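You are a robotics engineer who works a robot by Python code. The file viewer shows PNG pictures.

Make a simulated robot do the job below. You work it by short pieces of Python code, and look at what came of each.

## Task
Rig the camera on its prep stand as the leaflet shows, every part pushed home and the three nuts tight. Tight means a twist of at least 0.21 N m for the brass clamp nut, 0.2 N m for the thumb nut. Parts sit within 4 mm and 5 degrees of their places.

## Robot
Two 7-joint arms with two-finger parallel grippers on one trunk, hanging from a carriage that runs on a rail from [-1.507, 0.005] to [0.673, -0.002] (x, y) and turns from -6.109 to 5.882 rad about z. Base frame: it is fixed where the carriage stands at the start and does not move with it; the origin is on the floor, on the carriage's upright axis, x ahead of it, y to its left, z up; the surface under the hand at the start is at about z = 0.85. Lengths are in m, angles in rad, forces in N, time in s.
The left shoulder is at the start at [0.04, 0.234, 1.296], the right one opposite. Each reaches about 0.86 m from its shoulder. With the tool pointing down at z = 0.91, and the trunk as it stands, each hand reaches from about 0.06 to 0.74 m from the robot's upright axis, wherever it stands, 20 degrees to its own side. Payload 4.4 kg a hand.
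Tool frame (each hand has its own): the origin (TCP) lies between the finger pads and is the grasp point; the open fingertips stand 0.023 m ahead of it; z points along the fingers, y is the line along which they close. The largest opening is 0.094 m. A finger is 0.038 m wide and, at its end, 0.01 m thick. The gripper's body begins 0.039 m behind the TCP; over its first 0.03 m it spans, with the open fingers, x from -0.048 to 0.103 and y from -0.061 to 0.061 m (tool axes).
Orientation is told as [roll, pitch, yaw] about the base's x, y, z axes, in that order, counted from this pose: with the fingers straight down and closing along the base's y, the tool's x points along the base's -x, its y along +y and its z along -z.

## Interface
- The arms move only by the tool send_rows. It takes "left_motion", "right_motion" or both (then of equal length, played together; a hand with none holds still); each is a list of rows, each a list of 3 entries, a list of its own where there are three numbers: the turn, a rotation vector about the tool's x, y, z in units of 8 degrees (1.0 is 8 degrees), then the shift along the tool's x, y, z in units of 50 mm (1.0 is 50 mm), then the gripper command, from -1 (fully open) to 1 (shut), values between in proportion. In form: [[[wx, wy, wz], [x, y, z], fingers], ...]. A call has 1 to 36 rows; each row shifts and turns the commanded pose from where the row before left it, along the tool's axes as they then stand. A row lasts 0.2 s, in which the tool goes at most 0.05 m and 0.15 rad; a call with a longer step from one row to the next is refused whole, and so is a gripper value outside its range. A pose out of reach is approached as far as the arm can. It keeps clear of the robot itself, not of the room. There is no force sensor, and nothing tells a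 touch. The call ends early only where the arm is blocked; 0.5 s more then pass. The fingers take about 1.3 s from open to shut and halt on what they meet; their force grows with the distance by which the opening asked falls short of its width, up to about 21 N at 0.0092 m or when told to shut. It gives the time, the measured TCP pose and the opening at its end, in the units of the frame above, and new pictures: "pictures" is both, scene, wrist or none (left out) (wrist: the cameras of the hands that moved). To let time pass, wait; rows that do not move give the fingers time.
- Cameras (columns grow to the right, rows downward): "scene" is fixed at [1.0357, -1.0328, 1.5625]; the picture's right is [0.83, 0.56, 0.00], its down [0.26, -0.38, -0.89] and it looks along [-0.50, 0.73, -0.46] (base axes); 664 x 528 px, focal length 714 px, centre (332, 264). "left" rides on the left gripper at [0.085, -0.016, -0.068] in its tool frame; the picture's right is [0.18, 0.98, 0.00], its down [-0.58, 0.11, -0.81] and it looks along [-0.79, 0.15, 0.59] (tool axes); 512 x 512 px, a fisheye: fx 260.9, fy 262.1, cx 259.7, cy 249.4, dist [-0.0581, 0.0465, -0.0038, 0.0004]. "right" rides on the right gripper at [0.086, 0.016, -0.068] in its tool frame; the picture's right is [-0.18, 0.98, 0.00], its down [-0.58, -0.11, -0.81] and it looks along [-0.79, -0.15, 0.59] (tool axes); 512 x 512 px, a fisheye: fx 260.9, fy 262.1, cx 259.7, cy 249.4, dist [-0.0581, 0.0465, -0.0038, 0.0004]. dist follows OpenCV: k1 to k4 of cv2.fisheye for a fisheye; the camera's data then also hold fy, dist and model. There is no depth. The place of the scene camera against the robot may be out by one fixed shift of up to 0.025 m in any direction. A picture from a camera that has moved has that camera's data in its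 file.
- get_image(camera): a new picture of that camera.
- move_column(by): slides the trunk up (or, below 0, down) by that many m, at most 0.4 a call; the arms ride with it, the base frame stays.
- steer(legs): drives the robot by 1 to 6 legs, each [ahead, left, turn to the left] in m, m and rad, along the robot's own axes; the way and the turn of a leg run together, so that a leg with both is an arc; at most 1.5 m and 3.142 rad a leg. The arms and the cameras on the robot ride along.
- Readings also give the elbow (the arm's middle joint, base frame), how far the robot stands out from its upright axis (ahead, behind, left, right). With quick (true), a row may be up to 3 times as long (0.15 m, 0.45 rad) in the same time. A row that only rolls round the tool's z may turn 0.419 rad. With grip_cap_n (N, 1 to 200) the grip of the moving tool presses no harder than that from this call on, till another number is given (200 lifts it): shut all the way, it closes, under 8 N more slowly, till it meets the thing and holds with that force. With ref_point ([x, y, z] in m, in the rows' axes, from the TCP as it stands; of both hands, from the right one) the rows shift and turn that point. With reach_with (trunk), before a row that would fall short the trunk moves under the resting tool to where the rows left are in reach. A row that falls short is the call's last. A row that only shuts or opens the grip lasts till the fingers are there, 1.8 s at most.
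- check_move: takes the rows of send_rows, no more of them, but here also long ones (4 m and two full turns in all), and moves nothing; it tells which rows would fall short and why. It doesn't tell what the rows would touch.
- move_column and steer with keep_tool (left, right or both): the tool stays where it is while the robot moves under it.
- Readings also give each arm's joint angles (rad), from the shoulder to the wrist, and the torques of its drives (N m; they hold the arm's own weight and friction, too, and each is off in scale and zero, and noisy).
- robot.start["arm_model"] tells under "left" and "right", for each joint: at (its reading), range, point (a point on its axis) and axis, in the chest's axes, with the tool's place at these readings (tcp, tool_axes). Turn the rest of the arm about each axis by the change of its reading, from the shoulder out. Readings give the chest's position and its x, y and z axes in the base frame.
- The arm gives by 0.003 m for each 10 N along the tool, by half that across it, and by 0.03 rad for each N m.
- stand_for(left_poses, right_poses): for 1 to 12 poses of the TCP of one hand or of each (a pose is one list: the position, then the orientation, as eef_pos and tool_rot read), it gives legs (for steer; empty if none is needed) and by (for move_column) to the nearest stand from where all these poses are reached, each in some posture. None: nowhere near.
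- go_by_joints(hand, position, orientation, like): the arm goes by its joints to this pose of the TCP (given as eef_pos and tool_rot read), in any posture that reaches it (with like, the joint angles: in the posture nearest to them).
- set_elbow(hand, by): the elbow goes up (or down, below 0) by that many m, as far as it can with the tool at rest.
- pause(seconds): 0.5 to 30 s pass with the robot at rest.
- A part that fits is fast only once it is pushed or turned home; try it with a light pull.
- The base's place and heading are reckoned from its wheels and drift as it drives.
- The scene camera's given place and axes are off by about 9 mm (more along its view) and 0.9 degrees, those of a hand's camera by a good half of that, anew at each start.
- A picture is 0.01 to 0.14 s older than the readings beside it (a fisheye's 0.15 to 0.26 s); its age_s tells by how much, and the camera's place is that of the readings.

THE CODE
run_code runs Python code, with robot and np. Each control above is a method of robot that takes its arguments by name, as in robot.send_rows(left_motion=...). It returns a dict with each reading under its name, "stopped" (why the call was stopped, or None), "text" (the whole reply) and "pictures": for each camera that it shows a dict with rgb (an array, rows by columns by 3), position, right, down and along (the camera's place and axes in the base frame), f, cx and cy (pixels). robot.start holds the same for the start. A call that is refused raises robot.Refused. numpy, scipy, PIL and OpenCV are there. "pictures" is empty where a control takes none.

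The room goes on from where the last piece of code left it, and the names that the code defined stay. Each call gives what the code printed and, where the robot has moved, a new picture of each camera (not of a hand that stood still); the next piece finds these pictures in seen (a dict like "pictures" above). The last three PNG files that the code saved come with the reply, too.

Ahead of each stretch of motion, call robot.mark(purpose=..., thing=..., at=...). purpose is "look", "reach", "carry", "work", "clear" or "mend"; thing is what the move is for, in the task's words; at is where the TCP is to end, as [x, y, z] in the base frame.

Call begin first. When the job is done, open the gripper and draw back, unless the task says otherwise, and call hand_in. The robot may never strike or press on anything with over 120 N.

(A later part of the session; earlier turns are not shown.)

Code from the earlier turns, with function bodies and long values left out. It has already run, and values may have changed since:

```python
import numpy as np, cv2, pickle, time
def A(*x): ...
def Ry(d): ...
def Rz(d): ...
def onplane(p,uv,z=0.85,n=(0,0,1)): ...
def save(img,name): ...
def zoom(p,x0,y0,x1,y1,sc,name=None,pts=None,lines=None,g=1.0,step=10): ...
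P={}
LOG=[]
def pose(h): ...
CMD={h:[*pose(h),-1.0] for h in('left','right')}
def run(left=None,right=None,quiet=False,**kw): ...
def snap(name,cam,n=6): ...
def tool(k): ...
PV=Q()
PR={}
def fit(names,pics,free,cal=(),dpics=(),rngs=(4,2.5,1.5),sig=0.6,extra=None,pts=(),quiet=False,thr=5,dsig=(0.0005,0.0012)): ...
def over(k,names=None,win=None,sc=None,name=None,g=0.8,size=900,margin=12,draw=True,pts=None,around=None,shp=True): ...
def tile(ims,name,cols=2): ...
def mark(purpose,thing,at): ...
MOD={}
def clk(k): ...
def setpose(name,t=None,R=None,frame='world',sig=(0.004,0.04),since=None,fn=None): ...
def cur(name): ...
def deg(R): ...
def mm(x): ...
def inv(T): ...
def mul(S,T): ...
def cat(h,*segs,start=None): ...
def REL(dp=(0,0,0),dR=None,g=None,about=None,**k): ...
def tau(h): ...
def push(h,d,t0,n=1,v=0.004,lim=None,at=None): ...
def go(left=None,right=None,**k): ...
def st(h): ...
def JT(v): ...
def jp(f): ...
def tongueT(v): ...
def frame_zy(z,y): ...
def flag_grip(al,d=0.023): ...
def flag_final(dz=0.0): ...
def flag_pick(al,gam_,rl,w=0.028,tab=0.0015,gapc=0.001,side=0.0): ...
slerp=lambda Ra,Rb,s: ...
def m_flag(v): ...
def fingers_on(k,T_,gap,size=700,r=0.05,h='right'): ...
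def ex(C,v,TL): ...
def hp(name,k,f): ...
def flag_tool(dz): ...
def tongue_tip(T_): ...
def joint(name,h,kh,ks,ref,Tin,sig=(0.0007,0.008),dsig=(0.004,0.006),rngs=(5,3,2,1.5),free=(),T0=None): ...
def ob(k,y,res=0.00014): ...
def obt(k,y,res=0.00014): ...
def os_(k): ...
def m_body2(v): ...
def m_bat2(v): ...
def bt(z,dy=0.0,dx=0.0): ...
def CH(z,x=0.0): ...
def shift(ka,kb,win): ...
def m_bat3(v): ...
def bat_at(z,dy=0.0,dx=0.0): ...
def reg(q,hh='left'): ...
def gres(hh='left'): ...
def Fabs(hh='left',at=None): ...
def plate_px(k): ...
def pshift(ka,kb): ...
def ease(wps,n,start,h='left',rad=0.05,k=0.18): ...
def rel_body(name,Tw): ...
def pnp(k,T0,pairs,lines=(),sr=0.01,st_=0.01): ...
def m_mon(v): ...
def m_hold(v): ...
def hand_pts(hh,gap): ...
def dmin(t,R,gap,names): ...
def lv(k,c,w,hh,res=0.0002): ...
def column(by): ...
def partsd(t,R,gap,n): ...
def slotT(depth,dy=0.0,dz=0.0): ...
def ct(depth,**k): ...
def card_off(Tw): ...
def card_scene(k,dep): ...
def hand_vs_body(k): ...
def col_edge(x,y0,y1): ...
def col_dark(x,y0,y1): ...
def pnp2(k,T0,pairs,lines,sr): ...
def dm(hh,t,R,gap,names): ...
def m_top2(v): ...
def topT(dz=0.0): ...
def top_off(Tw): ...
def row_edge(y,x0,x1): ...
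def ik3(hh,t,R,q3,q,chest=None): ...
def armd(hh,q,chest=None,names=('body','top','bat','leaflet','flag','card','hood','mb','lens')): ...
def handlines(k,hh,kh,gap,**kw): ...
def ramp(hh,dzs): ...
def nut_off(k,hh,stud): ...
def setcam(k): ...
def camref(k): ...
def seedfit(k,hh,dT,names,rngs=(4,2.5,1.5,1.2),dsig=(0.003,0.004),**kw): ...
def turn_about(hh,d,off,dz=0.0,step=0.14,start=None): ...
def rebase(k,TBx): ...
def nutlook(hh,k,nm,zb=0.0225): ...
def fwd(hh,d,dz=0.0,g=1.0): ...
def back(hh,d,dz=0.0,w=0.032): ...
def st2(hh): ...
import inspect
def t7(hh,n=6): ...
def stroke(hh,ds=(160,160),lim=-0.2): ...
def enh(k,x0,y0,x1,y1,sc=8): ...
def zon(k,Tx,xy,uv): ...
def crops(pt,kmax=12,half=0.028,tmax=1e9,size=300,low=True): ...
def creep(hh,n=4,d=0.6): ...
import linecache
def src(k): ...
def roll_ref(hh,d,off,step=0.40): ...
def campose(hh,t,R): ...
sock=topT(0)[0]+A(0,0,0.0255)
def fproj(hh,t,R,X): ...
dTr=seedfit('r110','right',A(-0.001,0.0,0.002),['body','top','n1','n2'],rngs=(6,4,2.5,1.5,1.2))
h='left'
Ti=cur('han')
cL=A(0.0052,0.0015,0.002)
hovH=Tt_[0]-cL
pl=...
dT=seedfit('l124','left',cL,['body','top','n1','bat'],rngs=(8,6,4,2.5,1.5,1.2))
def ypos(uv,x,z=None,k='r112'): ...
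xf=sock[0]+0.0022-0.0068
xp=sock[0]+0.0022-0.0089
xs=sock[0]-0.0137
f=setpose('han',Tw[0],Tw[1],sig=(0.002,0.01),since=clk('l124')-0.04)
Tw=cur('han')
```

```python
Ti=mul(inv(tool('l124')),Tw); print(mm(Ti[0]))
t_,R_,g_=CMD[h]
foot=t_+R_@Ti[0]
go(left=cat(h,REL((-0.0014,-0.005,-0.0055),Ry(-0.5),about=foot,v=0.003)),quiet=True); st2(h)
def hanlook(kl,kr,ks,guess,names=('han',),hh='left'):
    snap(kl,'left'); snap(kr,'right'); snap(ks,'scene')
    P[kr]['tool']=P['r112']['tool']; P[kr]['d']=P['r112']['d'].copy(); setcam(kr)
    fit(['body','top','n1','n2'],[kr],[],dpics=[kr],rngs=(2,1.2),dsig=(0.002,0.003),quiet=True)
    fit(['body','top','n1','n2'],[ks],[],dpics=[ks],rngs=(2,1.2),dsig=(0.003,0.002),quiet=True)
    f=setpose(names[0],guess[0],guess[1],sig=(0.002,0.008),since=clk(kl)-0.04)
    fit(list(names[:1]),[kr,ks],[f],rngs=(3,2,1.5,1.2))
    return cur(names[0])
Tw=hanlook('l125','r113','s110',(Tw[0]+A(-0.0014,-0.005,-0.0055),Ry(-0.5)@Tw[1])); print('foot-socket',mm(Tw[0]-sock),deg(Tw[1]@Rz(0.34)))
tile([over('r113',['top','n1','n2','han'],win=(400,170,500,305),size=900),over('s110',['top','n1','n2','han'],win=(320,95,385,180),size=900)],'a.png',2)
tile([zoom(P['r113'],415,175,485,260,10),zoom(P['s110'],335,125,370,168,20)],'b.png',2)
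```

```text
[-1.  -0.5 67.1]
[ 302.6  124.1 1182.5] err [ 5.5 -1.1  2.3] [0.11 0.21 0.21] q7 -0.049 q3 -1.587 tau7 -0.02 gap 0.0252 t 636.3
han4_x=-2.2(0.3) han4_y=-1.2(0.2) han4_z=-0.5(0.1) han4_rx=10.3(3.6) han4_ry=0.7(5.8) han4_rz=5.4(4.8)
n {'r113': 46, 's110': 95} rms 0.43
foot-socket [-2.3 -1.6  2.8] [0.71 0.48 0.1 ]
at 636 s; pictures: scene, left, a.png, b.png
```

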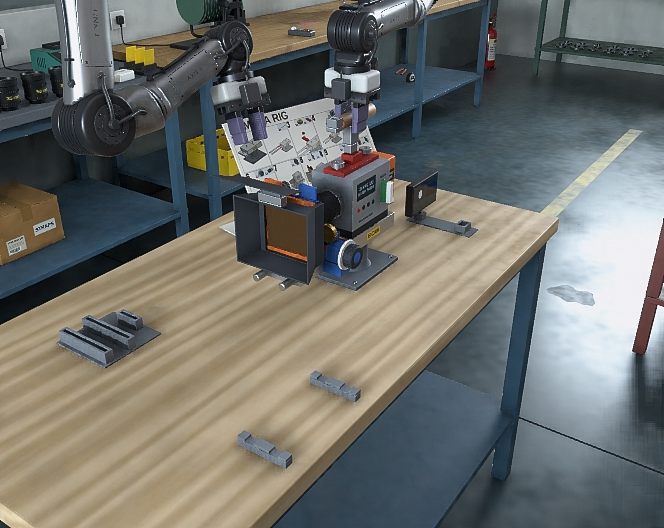

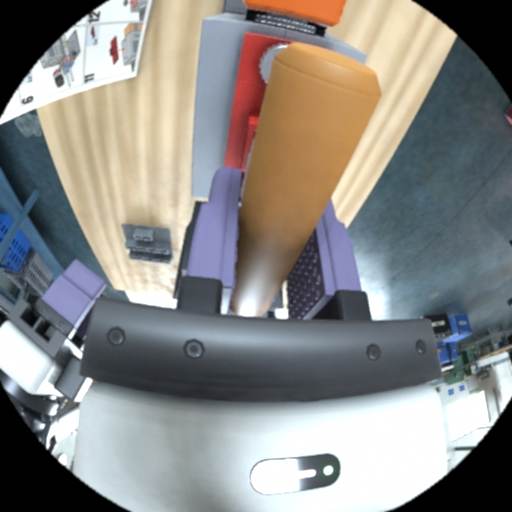

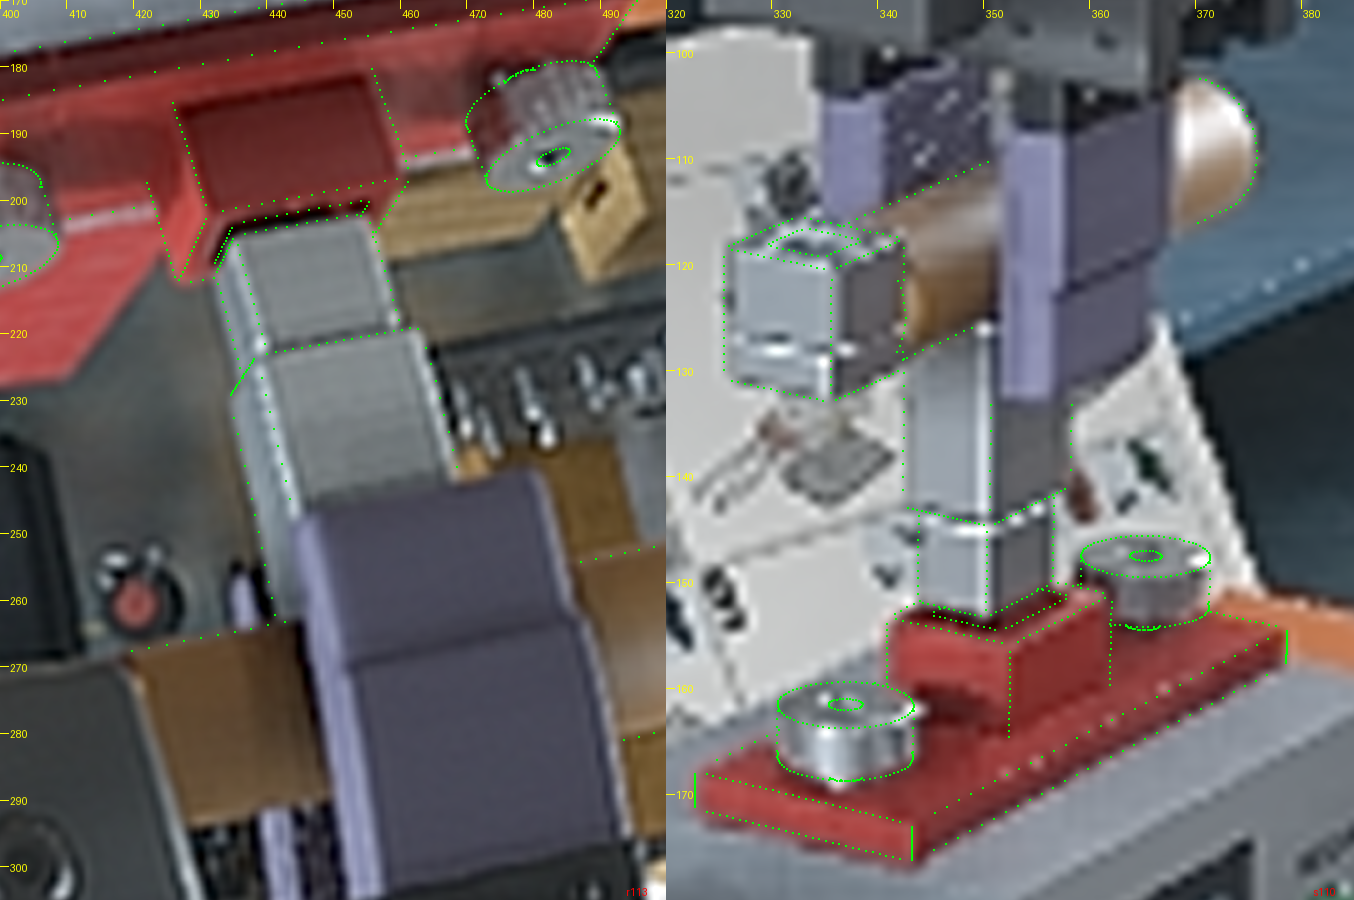

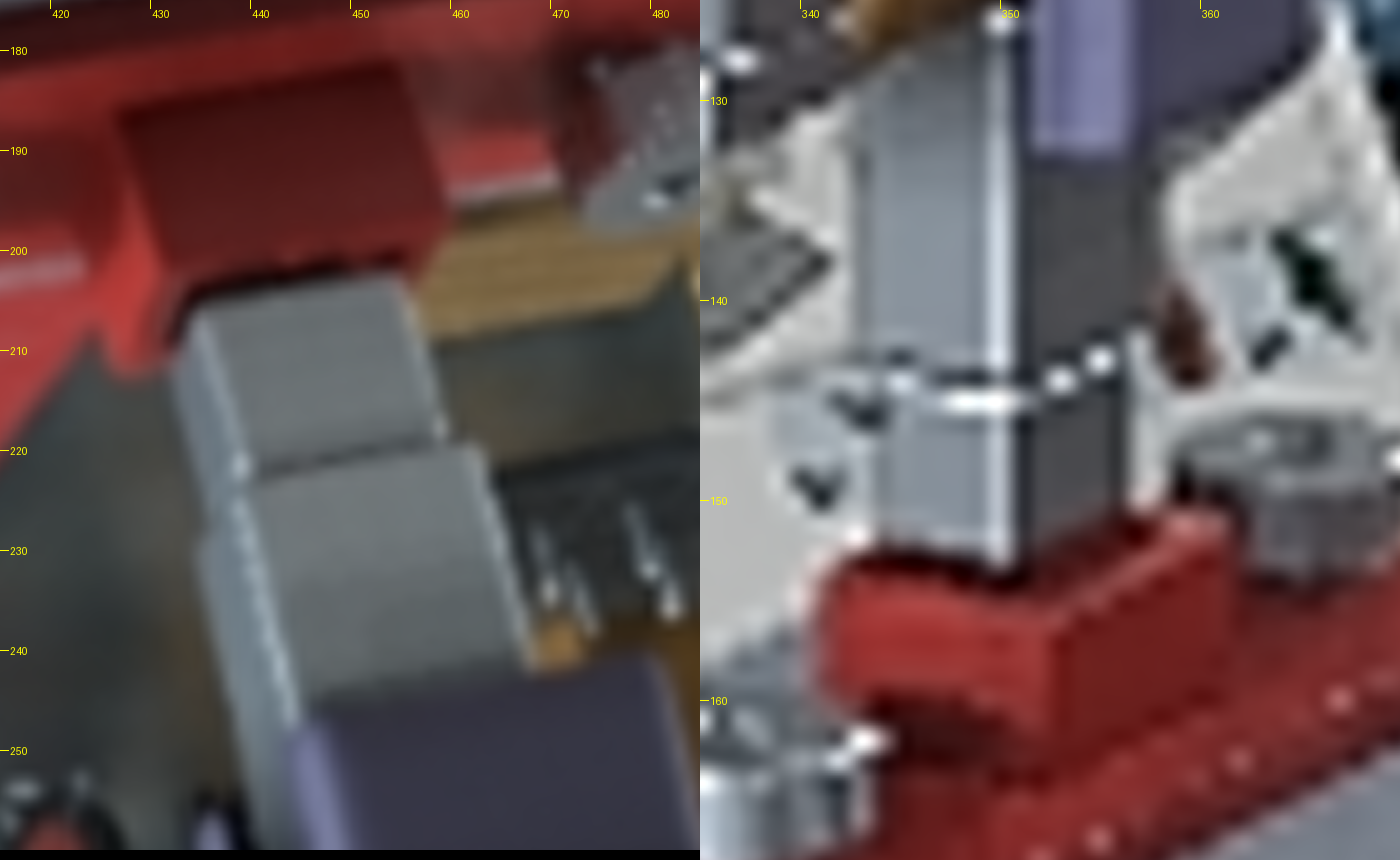

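```python
p0=pose(h)[0].copy()
go(left=cat(h,REL((0.0018,0.0011,-0.001),v=0.002)),quiet=True); st2(h); print(mm(pose(h)[0]-p0))
Tw=hanlook('l126','r114','s111',(Tw[0]+A(0.0018,0.0011,-0.001),Tw[1])); print('foot-socket',mm(Tw[0]-sock),deg(Tw[1]@Rz(0.34)))
tile([zoom(P['r114'],415,175,485,260,10),zoom(P['s111'],335,125,370,168,20)],'b.png',2)
```

```text
[ 302.3  125.1 1180.6] err [ 3.4 -1.2  1.4] [0.11 0.21 0.21] q7 -0.054 q3 -1.587 tau7 -0.07 gap 0.0252 t 637.1
[-0.3  1.  -1.9]
han5_x=-0.6(0.3) han5_y=0.1(0.2) han5_z=0.8(0.2) han5_rx=0.5(3.7) han5_ry=-0.5(5.9) han5_rz=1.2(4.6)
n {'r114': 43, 's111': 96} rms 0.42
foot-socket [-1.1 -0.5  2.6] [0.74 0.45 0.17]
at 637 s; pictures: scene, b.png
```

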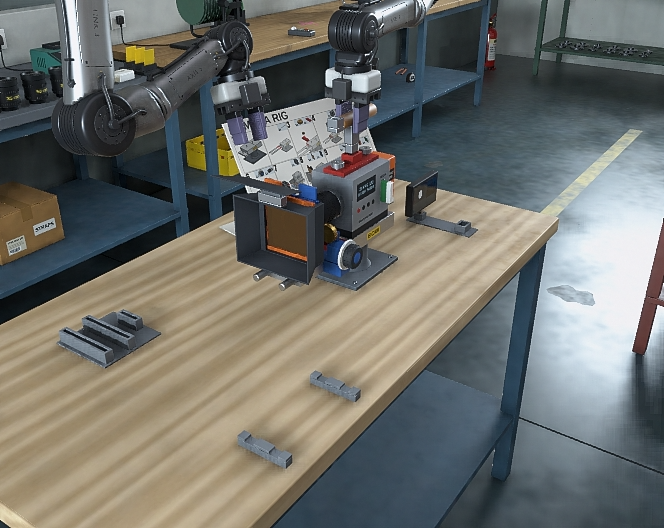

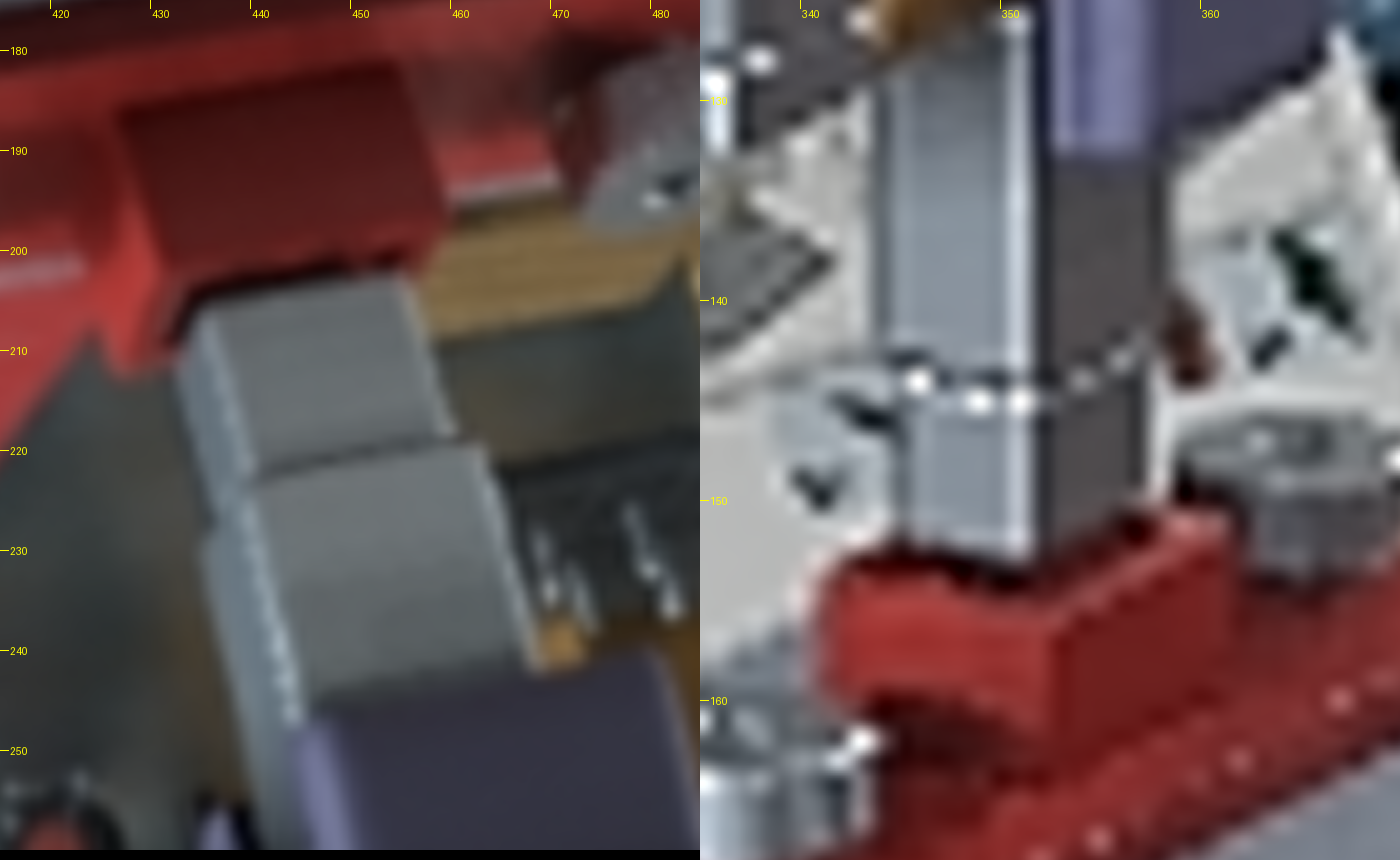

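```python
t0=tau(h); z0=pose(h)[0][2]
mark('carry','handle',pose(h)[0]+A(0,0,-0.021))
run(left=cat(h,REL((0.0009,0.0002,-0.0015),v=0.002)),quiet=True); st(h)
t0=tau(h)
push(h,(0,0,-0.004),t0,n=5,v=0.004,lim=5)
Tw=hanlook('l127','r115','s112',(Tw[0]+A(0.0009,0.0002,pose(h)[0][2]-z0),Tw[1])); print('foot-socket',mm(Tw[0]-sock),deg(Tw[1]@Rz(0.34)))
tile([zoom(P['r115'],415,175,485,260,10),zoom(P['s112'],335,125,370,168,20)],'b.png',2)
```

```text
z [ 303.4  123.8 1179. ] err [ 3.6 -2.7  1.3] [0.11 0.21 0.21] F [ 0.2 -0.1  0. ] q7 -0.058 tau7 -0.06 gap 0.0252 t 637.5
pos [ 303.8  124.9 1175. ] err [ 4.  -1.6  1.3] [-0.    0.33  0.21] F [-2.1 -1.1  0. ] gap 0.0252
pos [ 303.4  125.2 1171.7] err [ 3.6 -1.3  2. ] [0.06 0.61 0.39] F [-3.3  0.1 -0.2] gap 0.0252
pos [ 304.1  124.9 1167.8] err [ 4.3 -1.6  2.1] [-0.06  0.67  0.27] F [-4.6 -0.3  0.1] gap 0.0252
pos [ 305.1  125.7 1163. ] err [ 5.3 -0.8  1.3] [0.06 0.61 0.39] F [-3.8  0.4  0.8] gap 0.0252
pos [ 303.4  124.4 1162.2] err [ 3.6 -2.1  4.5] [-0.12  0.16  0.27] F [-4.8  0.7  3.4] gap 0.0252
han6_x=0.0(0.5) han6_y=-0.2(0.3) han6_z=-1.4(0.2) han6_rx=-2.9(3.8) han6_ry=2.1(6.8) han6_rz=8.2(4.8)
n {'r115': 46, 's112': 75} rms 0.51
foot-socket [ -0.1  -0.5 -17.2] [0.57 0.57 0.63]
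at 641 s; pictures: scene, left, b.png
```

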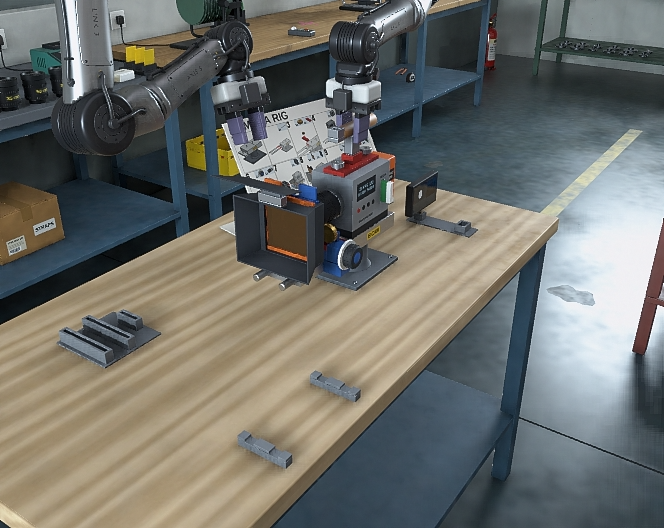

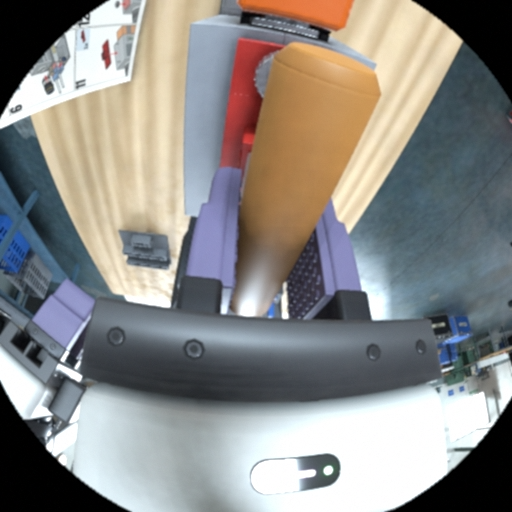

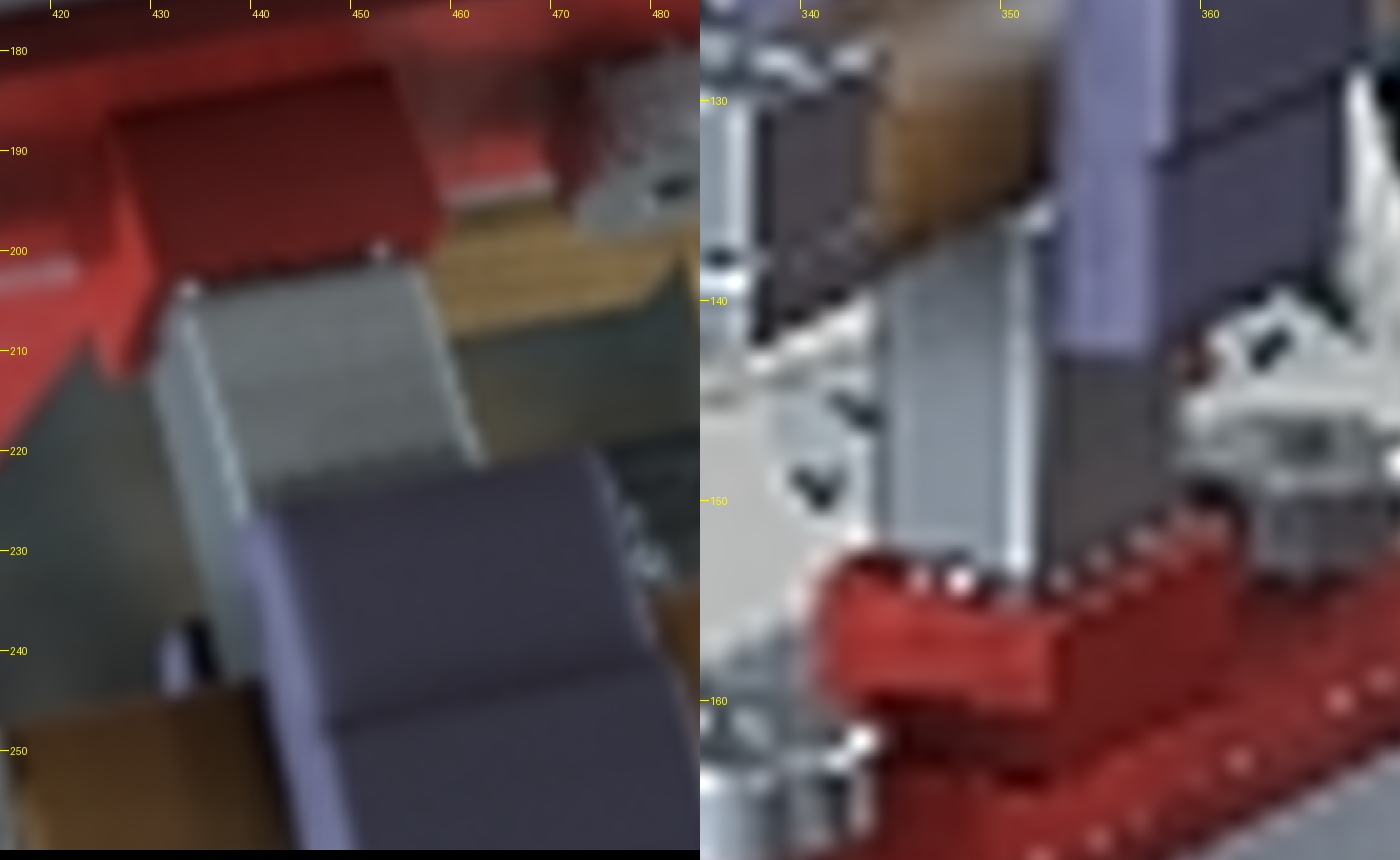

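```python
mark('work','handle',pose(h)[0]+A(0,0,-0.001))
push(h,(-0.0001,0,-0.002),t0,n=5,v=0.002,lim=20)
Tw=hanlook('l128','r116','s113',Tw); print('foot-socket',mm(Tw[0]-sock),deg(Tw[1]@Rz(0.34)))
tile([zoom(P['r115'],415,175,485,260,8),zoom(P['r116'],415,175,485,260,8),zoom(P['l127'],200,20,400,330,2),zoom(P['l128'],200,20,400,330,2)],'b.png',4)
```

```text
pos [ 303.4  124.5 1162.2] err [ 3.7 -2.   6.5] [-0.23  0.21  0.27] F [-6.2  1.5 12. ] gap 0.0252
pos [ 303.5  124.5 1162.2] err [ 3.9 -2.   8.5] [-0.12  0.21  0.27] F [-6.8  2.5 18.1] gap 0.0252
pos [ 303.4  124.4 1162.1] err [ 3.9 -2.1 10.4] [-0.23  0.16  0.27] F [-6.2  4.4 22.4] gap 0.0252
han7_x=-0.1(0.5) han7_y=-0.0(0.3) han7_z=-0.5(0.2) han7_rx=-6.2(3.4) han7_ry=0.6(6.9) han7_rz=2.4(4.8)
n {'r116': 48, 's113': 78} rms 0.54
foot-socket [ -0.2  -0.5 -17.7] [0.21 0.61 0.77]
at 642 s; pictures: scene, b.png
```

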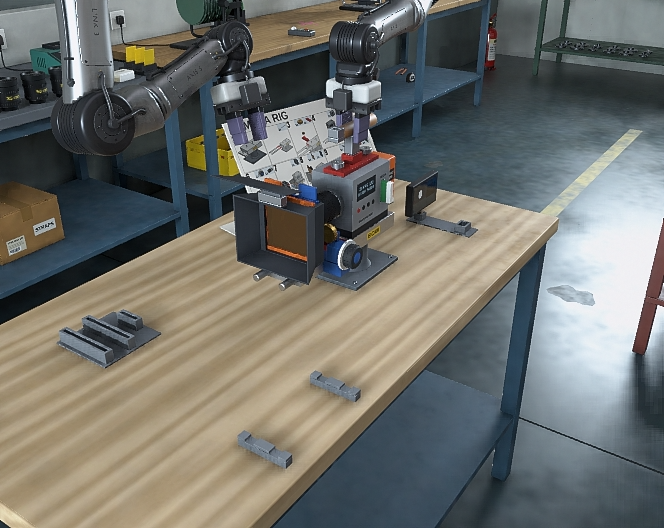

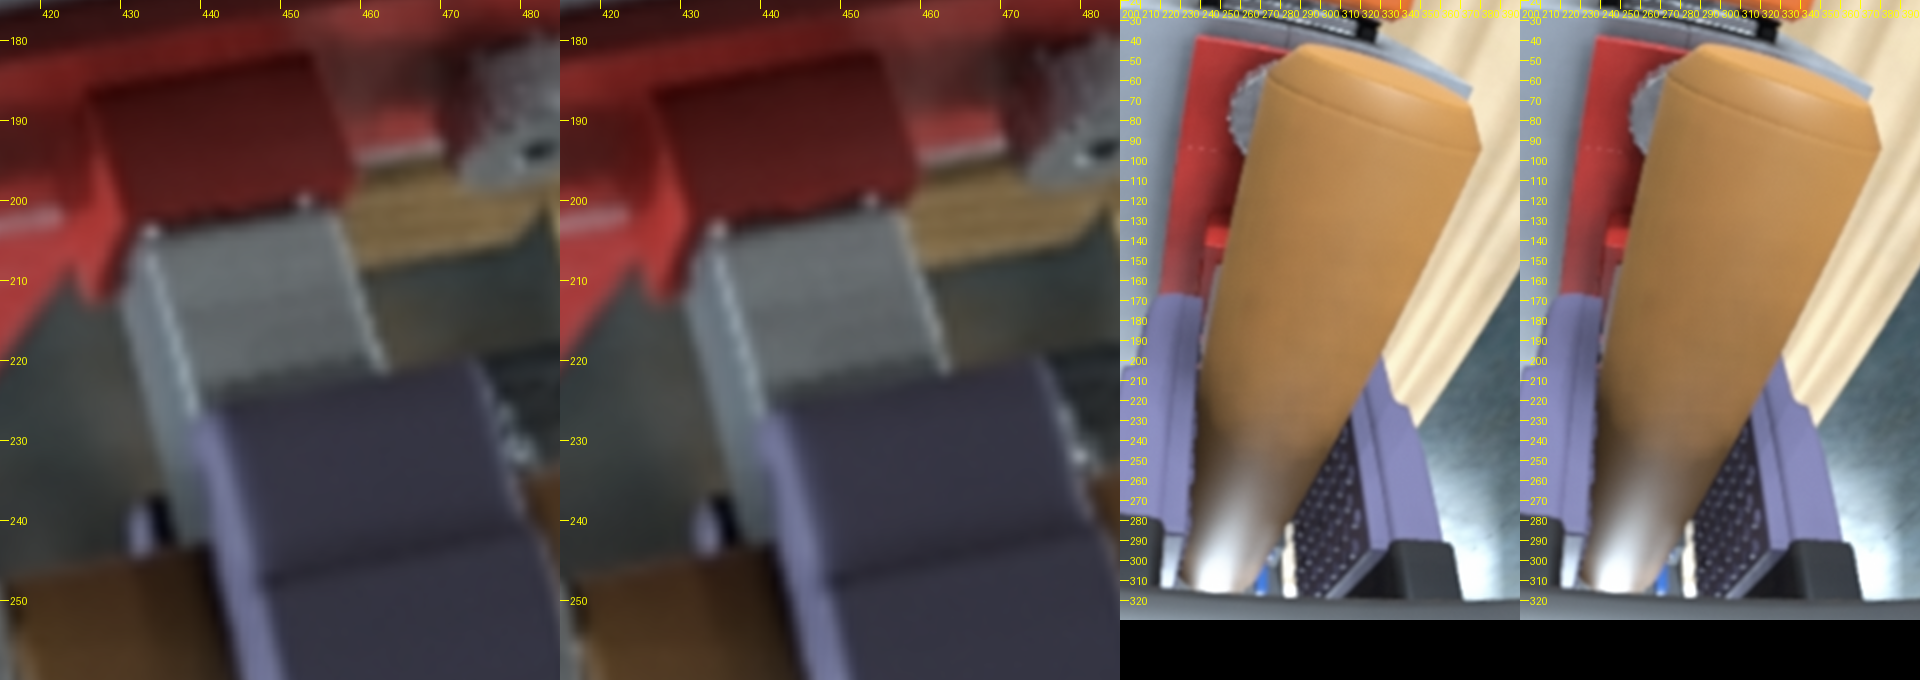

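```python
run(left=cat(h,REL((0,0,0.008),v=0.004)),quiet=True); st(h)
push(h,(0,0,0.0015),t0,n=3,v=0.002,lim=5)
snap('r117','right'); snap('l129','left')
tile([zoom(P['r116'],415,175,485,260,8),zoom(P['r117'],415,175,485,260,8)],'b.png',2)
```

```text
z [ 303.4  124.4 1162.1] err [ 3.9 -2.1  2.4] [-0.23  0.16  0.27] F [-1.8 -2.1 -1.8] q7 -0.07 tau7 -0.09 gap 0.0252 t 642.8
pos [ 303.4  124.4 1162.1] err [ 3.9 -2.1  0.9] [-0.23  0.16  0.27] F [-1.5 -2.2 -3.6] gap 0.0252
pos [ 303.4  124.4 1162.1] err [ 3.9 -2.1 -0.6] [-0.23  0.16  0.27] F [ -0.4  -3.2 -10. ] gap 0.0252
at 644 s; pictures: scene, b.png
```

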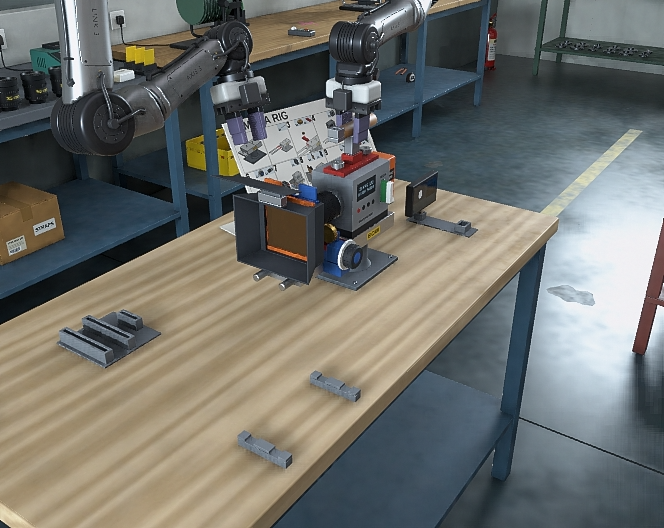

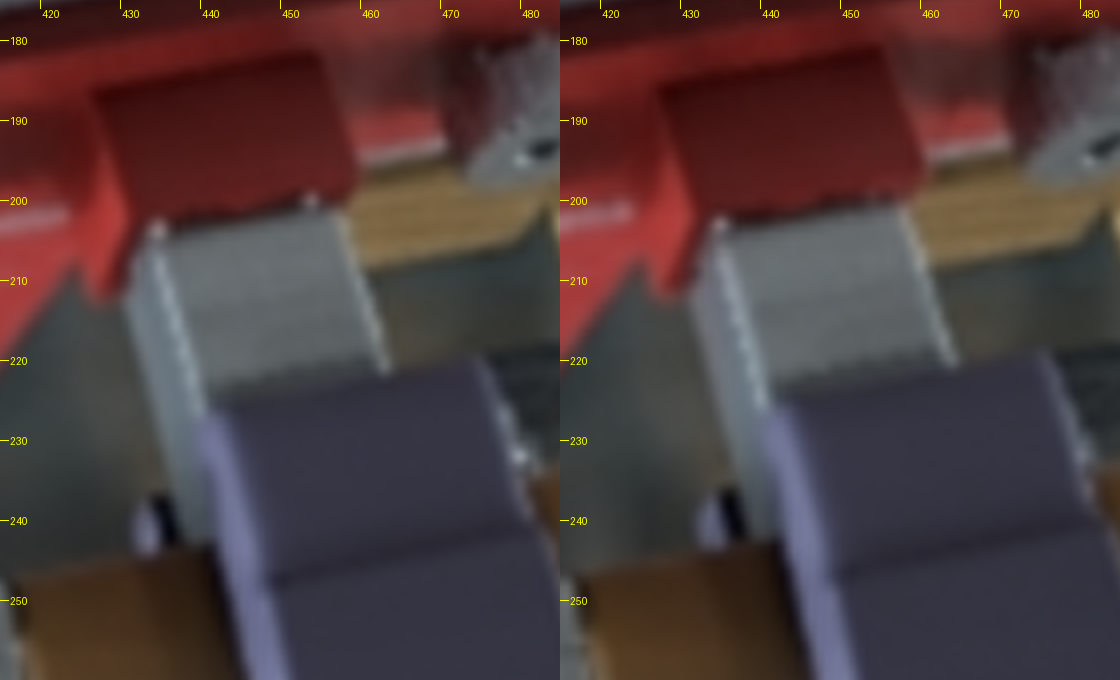

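```python
import re
ks=[k for k in linecache.cache if str(k).startswith('code')]
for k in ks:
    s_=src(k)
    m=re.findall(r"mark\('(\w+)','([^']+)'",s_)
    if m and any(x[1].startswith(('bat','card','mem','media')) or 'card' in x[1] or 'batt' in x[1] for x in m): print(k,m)
for i,x in enumerate(LOG):
    if 385<x['clock']<452: print(i,x['clock'],np.round(A(*x['left_eef_pos'])*1000).astype(int),round(x['left_finger_gap']*1000,1),'|',np.round(A(*x['right_eef_pos'])*1000).astype(int),round(x['right_finger_gap']*1000,1))
```

```text
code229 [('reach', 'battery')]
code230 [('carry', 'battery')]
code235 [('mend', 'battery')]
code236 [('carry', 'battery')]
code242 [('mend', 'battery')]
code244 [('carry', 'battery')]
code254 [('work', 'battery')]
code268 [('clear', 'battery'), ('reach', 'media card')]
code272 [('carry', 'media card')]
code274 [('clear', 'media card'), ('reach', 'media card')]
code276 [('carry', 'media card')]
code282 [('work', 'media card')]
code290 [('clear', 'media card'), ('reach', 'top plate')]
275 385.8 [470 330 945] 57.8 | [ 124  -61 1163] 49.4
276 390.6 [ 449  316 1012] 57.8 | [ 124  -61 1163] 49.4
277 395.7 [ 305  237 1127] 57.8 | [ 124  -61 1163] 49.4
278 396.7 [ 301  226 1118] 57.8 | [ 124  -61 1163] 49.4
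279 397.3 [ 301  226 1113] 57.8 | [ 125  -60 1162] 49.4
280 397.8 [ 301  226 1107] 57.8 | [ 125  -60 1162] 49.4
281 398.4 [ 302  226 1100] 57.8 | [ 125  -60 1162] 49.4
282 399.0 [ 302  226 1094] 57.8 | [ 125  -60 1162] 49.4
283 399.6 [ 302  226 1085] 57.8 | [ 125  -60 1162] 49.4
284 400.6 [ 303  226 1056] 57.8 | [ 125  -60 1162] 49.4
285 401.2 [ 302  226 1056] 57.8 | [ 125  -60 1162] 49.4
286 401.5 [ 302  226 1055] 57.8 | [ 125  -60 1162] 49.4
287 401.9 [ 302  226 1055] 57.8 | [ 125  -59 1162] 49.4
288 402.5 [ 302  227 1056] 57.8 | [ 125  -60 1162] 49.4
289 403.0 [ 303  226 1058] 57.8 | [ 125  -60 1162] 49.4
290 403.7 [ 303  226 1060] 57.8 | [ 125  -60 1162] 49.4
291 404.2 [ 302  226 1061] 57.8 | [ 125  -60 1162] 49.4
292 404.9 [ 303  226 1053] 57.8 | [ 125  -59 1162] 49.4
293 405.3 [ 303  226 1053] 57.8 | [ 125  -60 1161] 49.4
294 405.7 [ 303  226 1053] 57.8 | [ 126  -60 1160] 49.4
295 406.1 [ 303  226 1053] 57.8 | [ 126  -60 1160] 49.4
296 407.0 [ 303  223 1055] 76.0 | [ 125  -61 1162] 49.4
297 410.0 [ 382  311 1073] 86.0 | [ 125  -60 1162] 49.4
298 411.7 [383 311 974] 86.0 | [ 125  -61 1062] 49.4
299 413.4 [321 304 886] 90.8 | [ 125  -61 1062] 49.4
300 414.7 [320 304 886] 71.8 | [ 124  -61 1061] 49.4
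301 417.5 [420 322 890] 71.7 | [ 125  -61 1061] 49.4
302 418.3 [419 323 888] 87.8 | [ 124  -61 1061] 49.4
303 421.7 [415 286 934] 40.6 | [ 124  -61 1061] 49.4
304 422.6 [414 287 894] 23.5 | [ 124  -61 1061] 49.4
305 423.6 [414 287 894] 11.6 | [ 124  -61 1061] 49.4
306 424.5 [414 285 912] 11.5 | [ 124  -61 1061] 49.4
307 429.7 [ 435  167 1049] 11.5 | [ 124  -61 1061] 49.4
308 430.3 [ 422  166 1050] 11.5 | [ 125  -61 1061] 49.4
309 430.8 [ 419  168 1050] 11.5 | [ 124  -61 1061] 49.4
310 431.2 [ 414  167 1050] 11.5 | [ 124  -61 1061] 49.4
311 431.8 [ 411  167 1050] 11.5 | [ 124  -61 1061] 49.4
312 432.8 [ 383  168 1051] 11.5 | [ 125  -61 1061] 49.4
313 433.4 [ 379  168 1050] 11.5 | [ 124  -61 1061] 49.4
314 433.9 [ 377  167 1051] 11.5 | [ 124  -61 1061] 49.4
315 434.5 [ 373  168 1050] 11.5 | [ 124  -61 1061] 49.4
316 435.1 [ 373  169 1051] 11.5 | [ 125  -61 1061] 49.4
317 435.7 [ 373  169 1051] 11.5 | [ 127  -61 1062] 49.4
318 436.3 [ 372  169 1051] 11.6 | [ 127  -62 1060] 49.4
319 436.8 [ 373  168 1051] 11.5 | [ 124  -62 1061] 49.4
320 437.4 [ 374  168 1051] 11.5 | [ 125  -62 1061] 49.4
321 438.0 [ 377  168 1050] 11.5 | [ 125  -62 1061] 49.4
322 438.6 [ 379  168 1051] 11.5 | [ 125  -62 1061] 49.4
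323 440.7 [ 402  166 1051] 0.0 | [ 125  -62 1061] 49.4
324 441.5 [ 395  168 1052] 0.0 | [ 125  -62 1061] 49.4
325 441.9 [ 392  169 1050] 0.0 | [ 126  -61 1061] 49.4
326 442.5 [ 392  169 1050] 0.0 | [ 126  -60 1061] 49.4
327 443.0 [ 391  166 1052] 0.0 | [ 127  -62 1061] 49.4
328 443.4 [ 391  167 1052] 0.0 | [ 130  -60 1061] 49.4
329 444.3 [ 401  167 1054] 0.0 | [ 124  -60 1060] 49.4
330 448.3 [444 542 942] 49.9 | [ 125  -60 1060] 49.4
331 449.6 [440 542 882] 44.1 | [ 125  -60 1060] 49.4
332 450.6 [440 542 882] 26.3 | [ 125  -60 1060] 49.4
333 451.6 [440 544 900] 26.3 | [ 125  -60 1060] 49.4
at 644 s; pictures: none, as the robot has not moved
```

```python
def Tq(i): 
    x=LOG[i]; return x
for i in list(range(282,297))+list(range(313,330)):
    x=LOG[i]; print(i,x['clock'],x['left_eef_pos'],x['left_finger_gap'],x['left_joint torques'][:4])
tile([zoom(P[k],100,130,440,340,3) for k in ('l68','l69','l70')],'a.png',2)
tile([zoom(P[k],360,135,410,225,8) for k in ('s76','s77','s89','s102')],'b.png',4)
tile([zoom(P[k],365,165,415,215,8) for k in ('s86','s87','s88','s89','s102','s113')],'c.png',3)
```

```text
282 399.0 [0.3019, 0.2258, 1.094] 0.0578 [4.59, 2.7, 3.83, 7.42]
283 399.6 [0.3023, 0.226, 1.0852] 0.0578 [4.53, 2.52, 3.73, 8.09]
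284 400.6 [0.303, 0.2255, 1.0565] 0.0578 [4.82, 1.89, 3.51, 7.73]
285 401.2 [0.3021, 0.2257, 1.0555] 0.0578 [4.72, 1.6, 3.46, 7.32]
286 401.5 [0.3023, 0.2258, 1.0552] 0.0578 [4.99, 2.01, 4.01, 5.92]
287 401.9 [0.3023, 0.2261, 1.055] 0.0578 [2.78, 1.66, 2.95, 3.6]
288 402.5 [0.3017, 0.2266, 1.0555] 0.0578 [4.71, 2.13, 3.38, 8.22]
289 403.0 [0.3026, 0.2263, 1.0585] 0.0578 [4.56, 1.89, 3.39, 8.39]
290 403.7 [0.3026, 0.2263, 1.06] 0.0578 [5.78, 2.8, 3.9, 8.63]
291 404.2 [0.3022, 0.2258, 1.0612] 0.0578 [6.06, 2.56, 4.17, 8.39]
292 404.9 [0.3034, 0.226, 1.0532] 0.0578 [2.99, 2.14, 2.71, 5.37]
293 405.3 [0.3034, 0.2261, 1.0531] 0.0578 [3.0, 1.0, 2.75, 3.13]
294 405.7 [0.3034, 0.2263, 1.053] 0.0578 [0.84, 1.38, 1.74, 1.8]
295 406.1 [0.3034, 0.2263, 1.053] 0.0578 [1.53, 0.97, 1.21, 0.02]
296 407.0 [0.3029, 0.2229, 1.0547] 0.076 [3.6, 4.25, 4.78, 6.38]
313 433.4 [0.379, 0.1676, 1.0495] 0.0115 [10.74, 3.61, 6.93, 5.29]
314 433.9 [0.3771, 0.1673, 1.0511] 0.0115 [9.68, 4.21, 7.36, 5.48]
315 434.5 [0.3734, 0.1681, 1.0496] 0.0115 [9.61, 4.54, 6.88, 5.74]
316 435.1 [0.3726, 0.1687, 1.051] 0.0115 [9.29, 3.76, 6.37, 5.87]
317 435.7 [0.3726, 0.1687, 1.0513] 0.0115 [6.28, 3.07, 4.45, 5.56]
318 436.3 [0.3725, 0.1688, 1.0513] 0.0116 [5.55, 4.05, 4.72, 6.29]
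319 436.8 [0.3727, 0.1685, 1.0506] 0.0115 [9.51, 3.47, 6.57, 5.83]
320 437.4 [0.3737, 0.1682, 1.0506] 0.0115 [10.63, 3.49, 6.54, 5.83]
321 438.0 [0.3769, 0.1679, 1.0505] 0.0115 [10.45, 3.82, 7.1, 6.43]
322 438.6 [0.3786, 0.1679, 1.0509] 0.0115 [10.94, 3.28, 6.98, 5.72]
323 440.7 [0.4023, 0.1663, 1.0512] 0.0 [11.41, 3.8, 7.26, 5.37]
324 441.5 [0.3949, 0.168, 1.0517] 0.0 [11.36, 4.26, 7.1, 5.63]
325 441.9 [0.3924, 0.1688, 1.05] 0.0 [8.71, 4.5, 6.27, 5.55]
326 442.5 [0.3923, 0.1691, 1.0503] 0.0 [7.11, 4.43, 5.23, 5.63]
327 443.0 [0.3909, 0.1665, 1.0517] 0.0 [4.64, 4.08, 3.66, 6.03]
328 443.4 [0.3906, 0.1666, 1.0522] 0.0 [1.93, 3.9, 1.62, 6.24]
329 444.3 [0.4014, 0.1667, 1.0535] 0.0 [11.17, 3.36, 7.44, 5.53]
at 644 s; pictures: b.png, c.png
```

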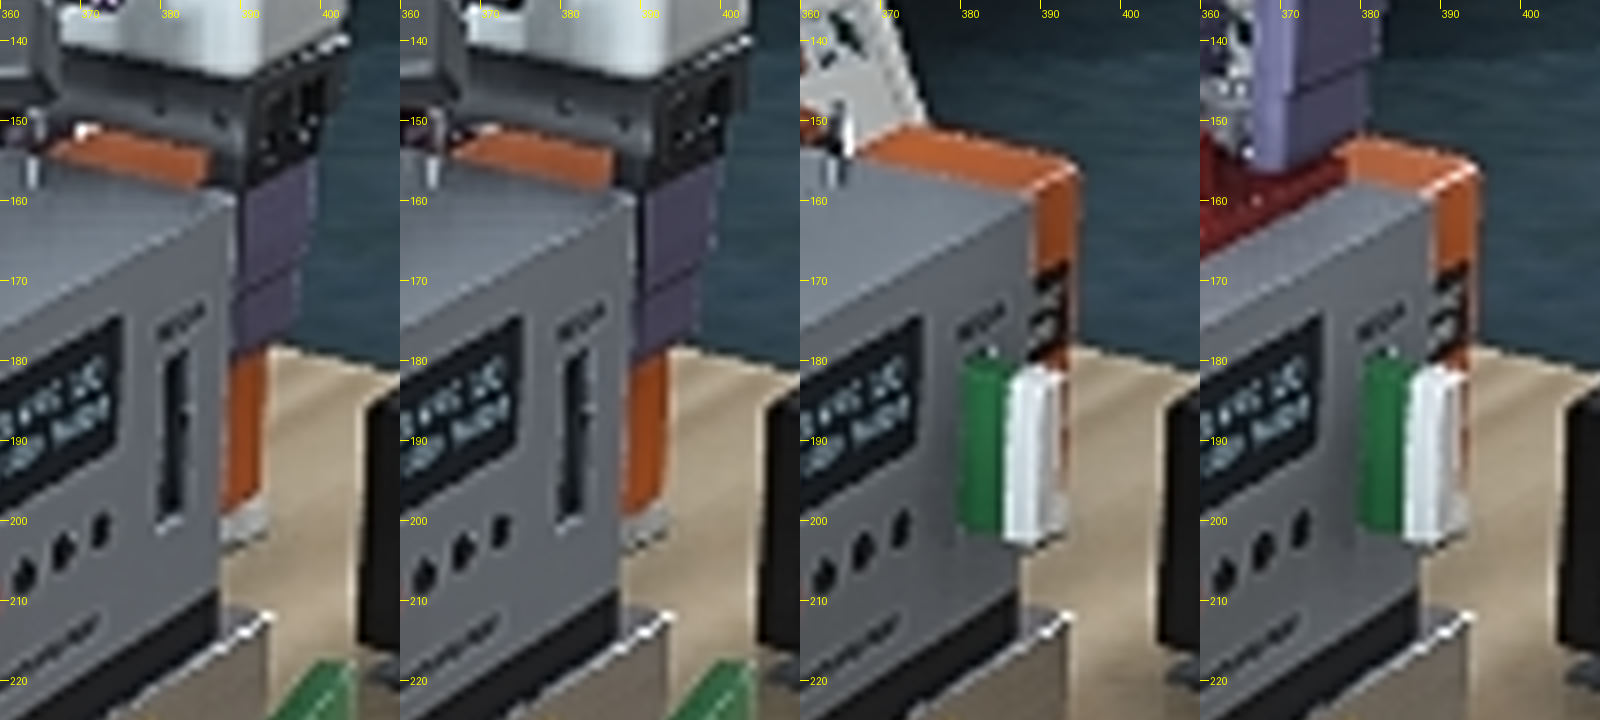

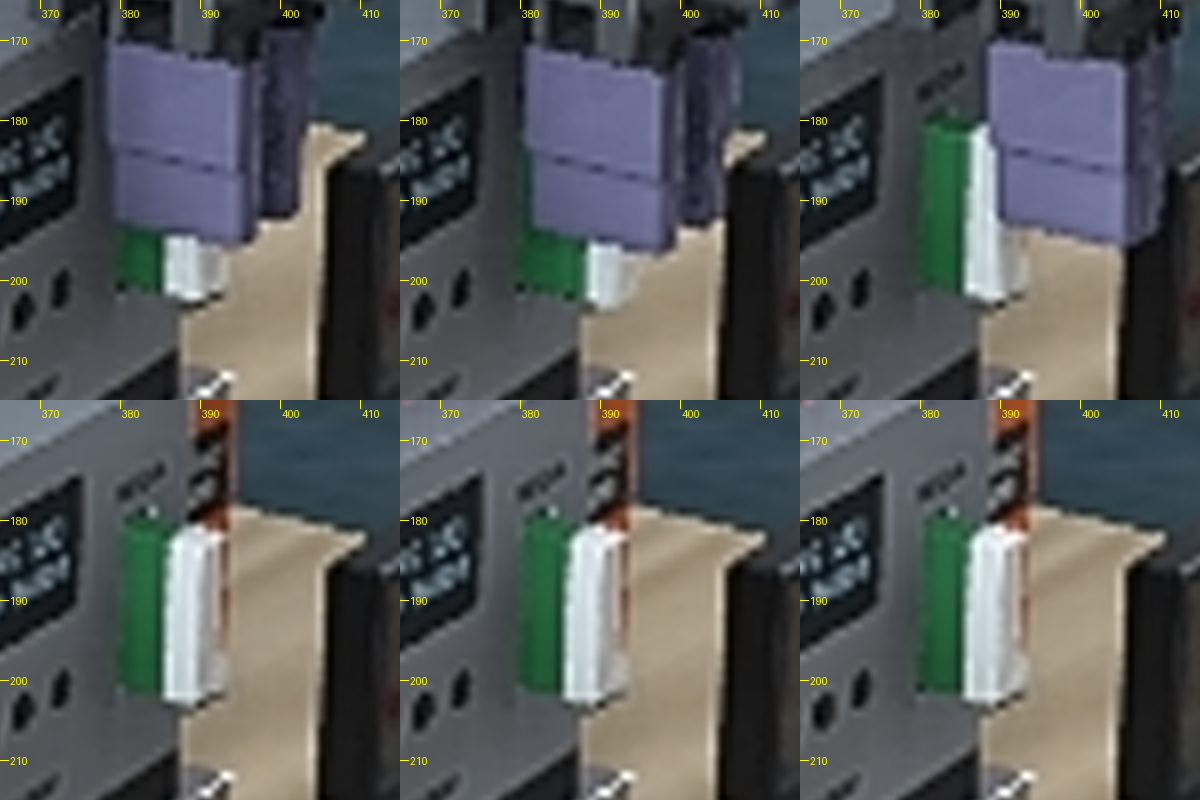

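```python
cur_=None; out=[]
for n in range(20,229):
    try: s_=''.join(linecache.cache['code%d'%n][2])
    except KeyError: continue
    m=re.findall(r"mark\('(\w+)','([^']+)'",s_)
    for l in s_.split('\n'):
        mm_=re.findall(r"mark\('(\w+)','([^']+)'",l)
        if mm_: cur_=mm_[-1]
        if re.search(r'(^|[ ;:])push\(',l) and 'def ' not in l:
            out.append(f"{n} {cur_[1] if cur_ else ''}: "+re.search(r'push\(.*',l).group(0)[:75])
print('\n'.join(out)[:7500])
```

```text
40 rod: push('right',Rs@A(0,0.005,0),t0,n=3,lim=22)
41 rod: push('right',Rs@A(0,0.004,0),t0,n=1)
41 rod: push('right',Rs@A(0,-0.0175,0),t0,n=1,v=0.006)
43 rod: push('right',Rs@A(0,0.011,0),t0,n=1)
46 rod: push('right',Rs@A(0,0.016,0),t0,v=0.004)
46 rod: push('right',Rs@A(0,0.084,0),t0,v=0.014)
46 rod: push('right',Rs@A(0,0.007,0),t0,n=2,lim=12)
59 clamp bar: push('right',(0,0,-0.0105),t0,v=0.003)
59 clamp bar: push('right',(0,0,-0.0035),t0,v=0.002)
66 brass clamp nut: push('left',(0,0,-0.003),t0,n=4,v=0.002,lim=5)
107 lens support: push('right',(0,0.004,0),t0,n=3,v=0.004,lim=11)
115 follow focus: push('right',(0,0.004,0),t0,n=3,v=0.004,lim=14)
127 lens: push('right',(0,0.0035,0),t0,n=4,v=0.004,lim=16)
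151 focus knob: push('right',-ax*0.004,t0,n=4,v=0.004,lim=7)
152 focus knob: push('right',-ax*0.0025,t0,n=4,v=0.004,lim=15)
168 matte box: push('right',(0,0.003,0),t0,n=3,v=0.004,lim=5)
181 orange filter: push('right',(0,0,-0.004),t0,n=4,v=0.004,lim=7)
185 blue filter: push('right',(0,0,-0.004),t0,n=4,v=0.004,lim=7)
207 flag: push(h,(0,0,-0.0015),t0,n=4,v=0.006,lim=8)
209 flag: push(h,(0,0,-0.001),t0,n=2,v=0.004,lim=19,at=tg)
210 flag: push(h,(0,0,0.0015),t0,n=2,v=0.005,lim=5,at=tg)
211 flag: push(h,(0,0,0.0015),t0,n=2,v=0.005,lim=5,at=tg)
at 644 s; pictures: none, as the robot has not moved
```

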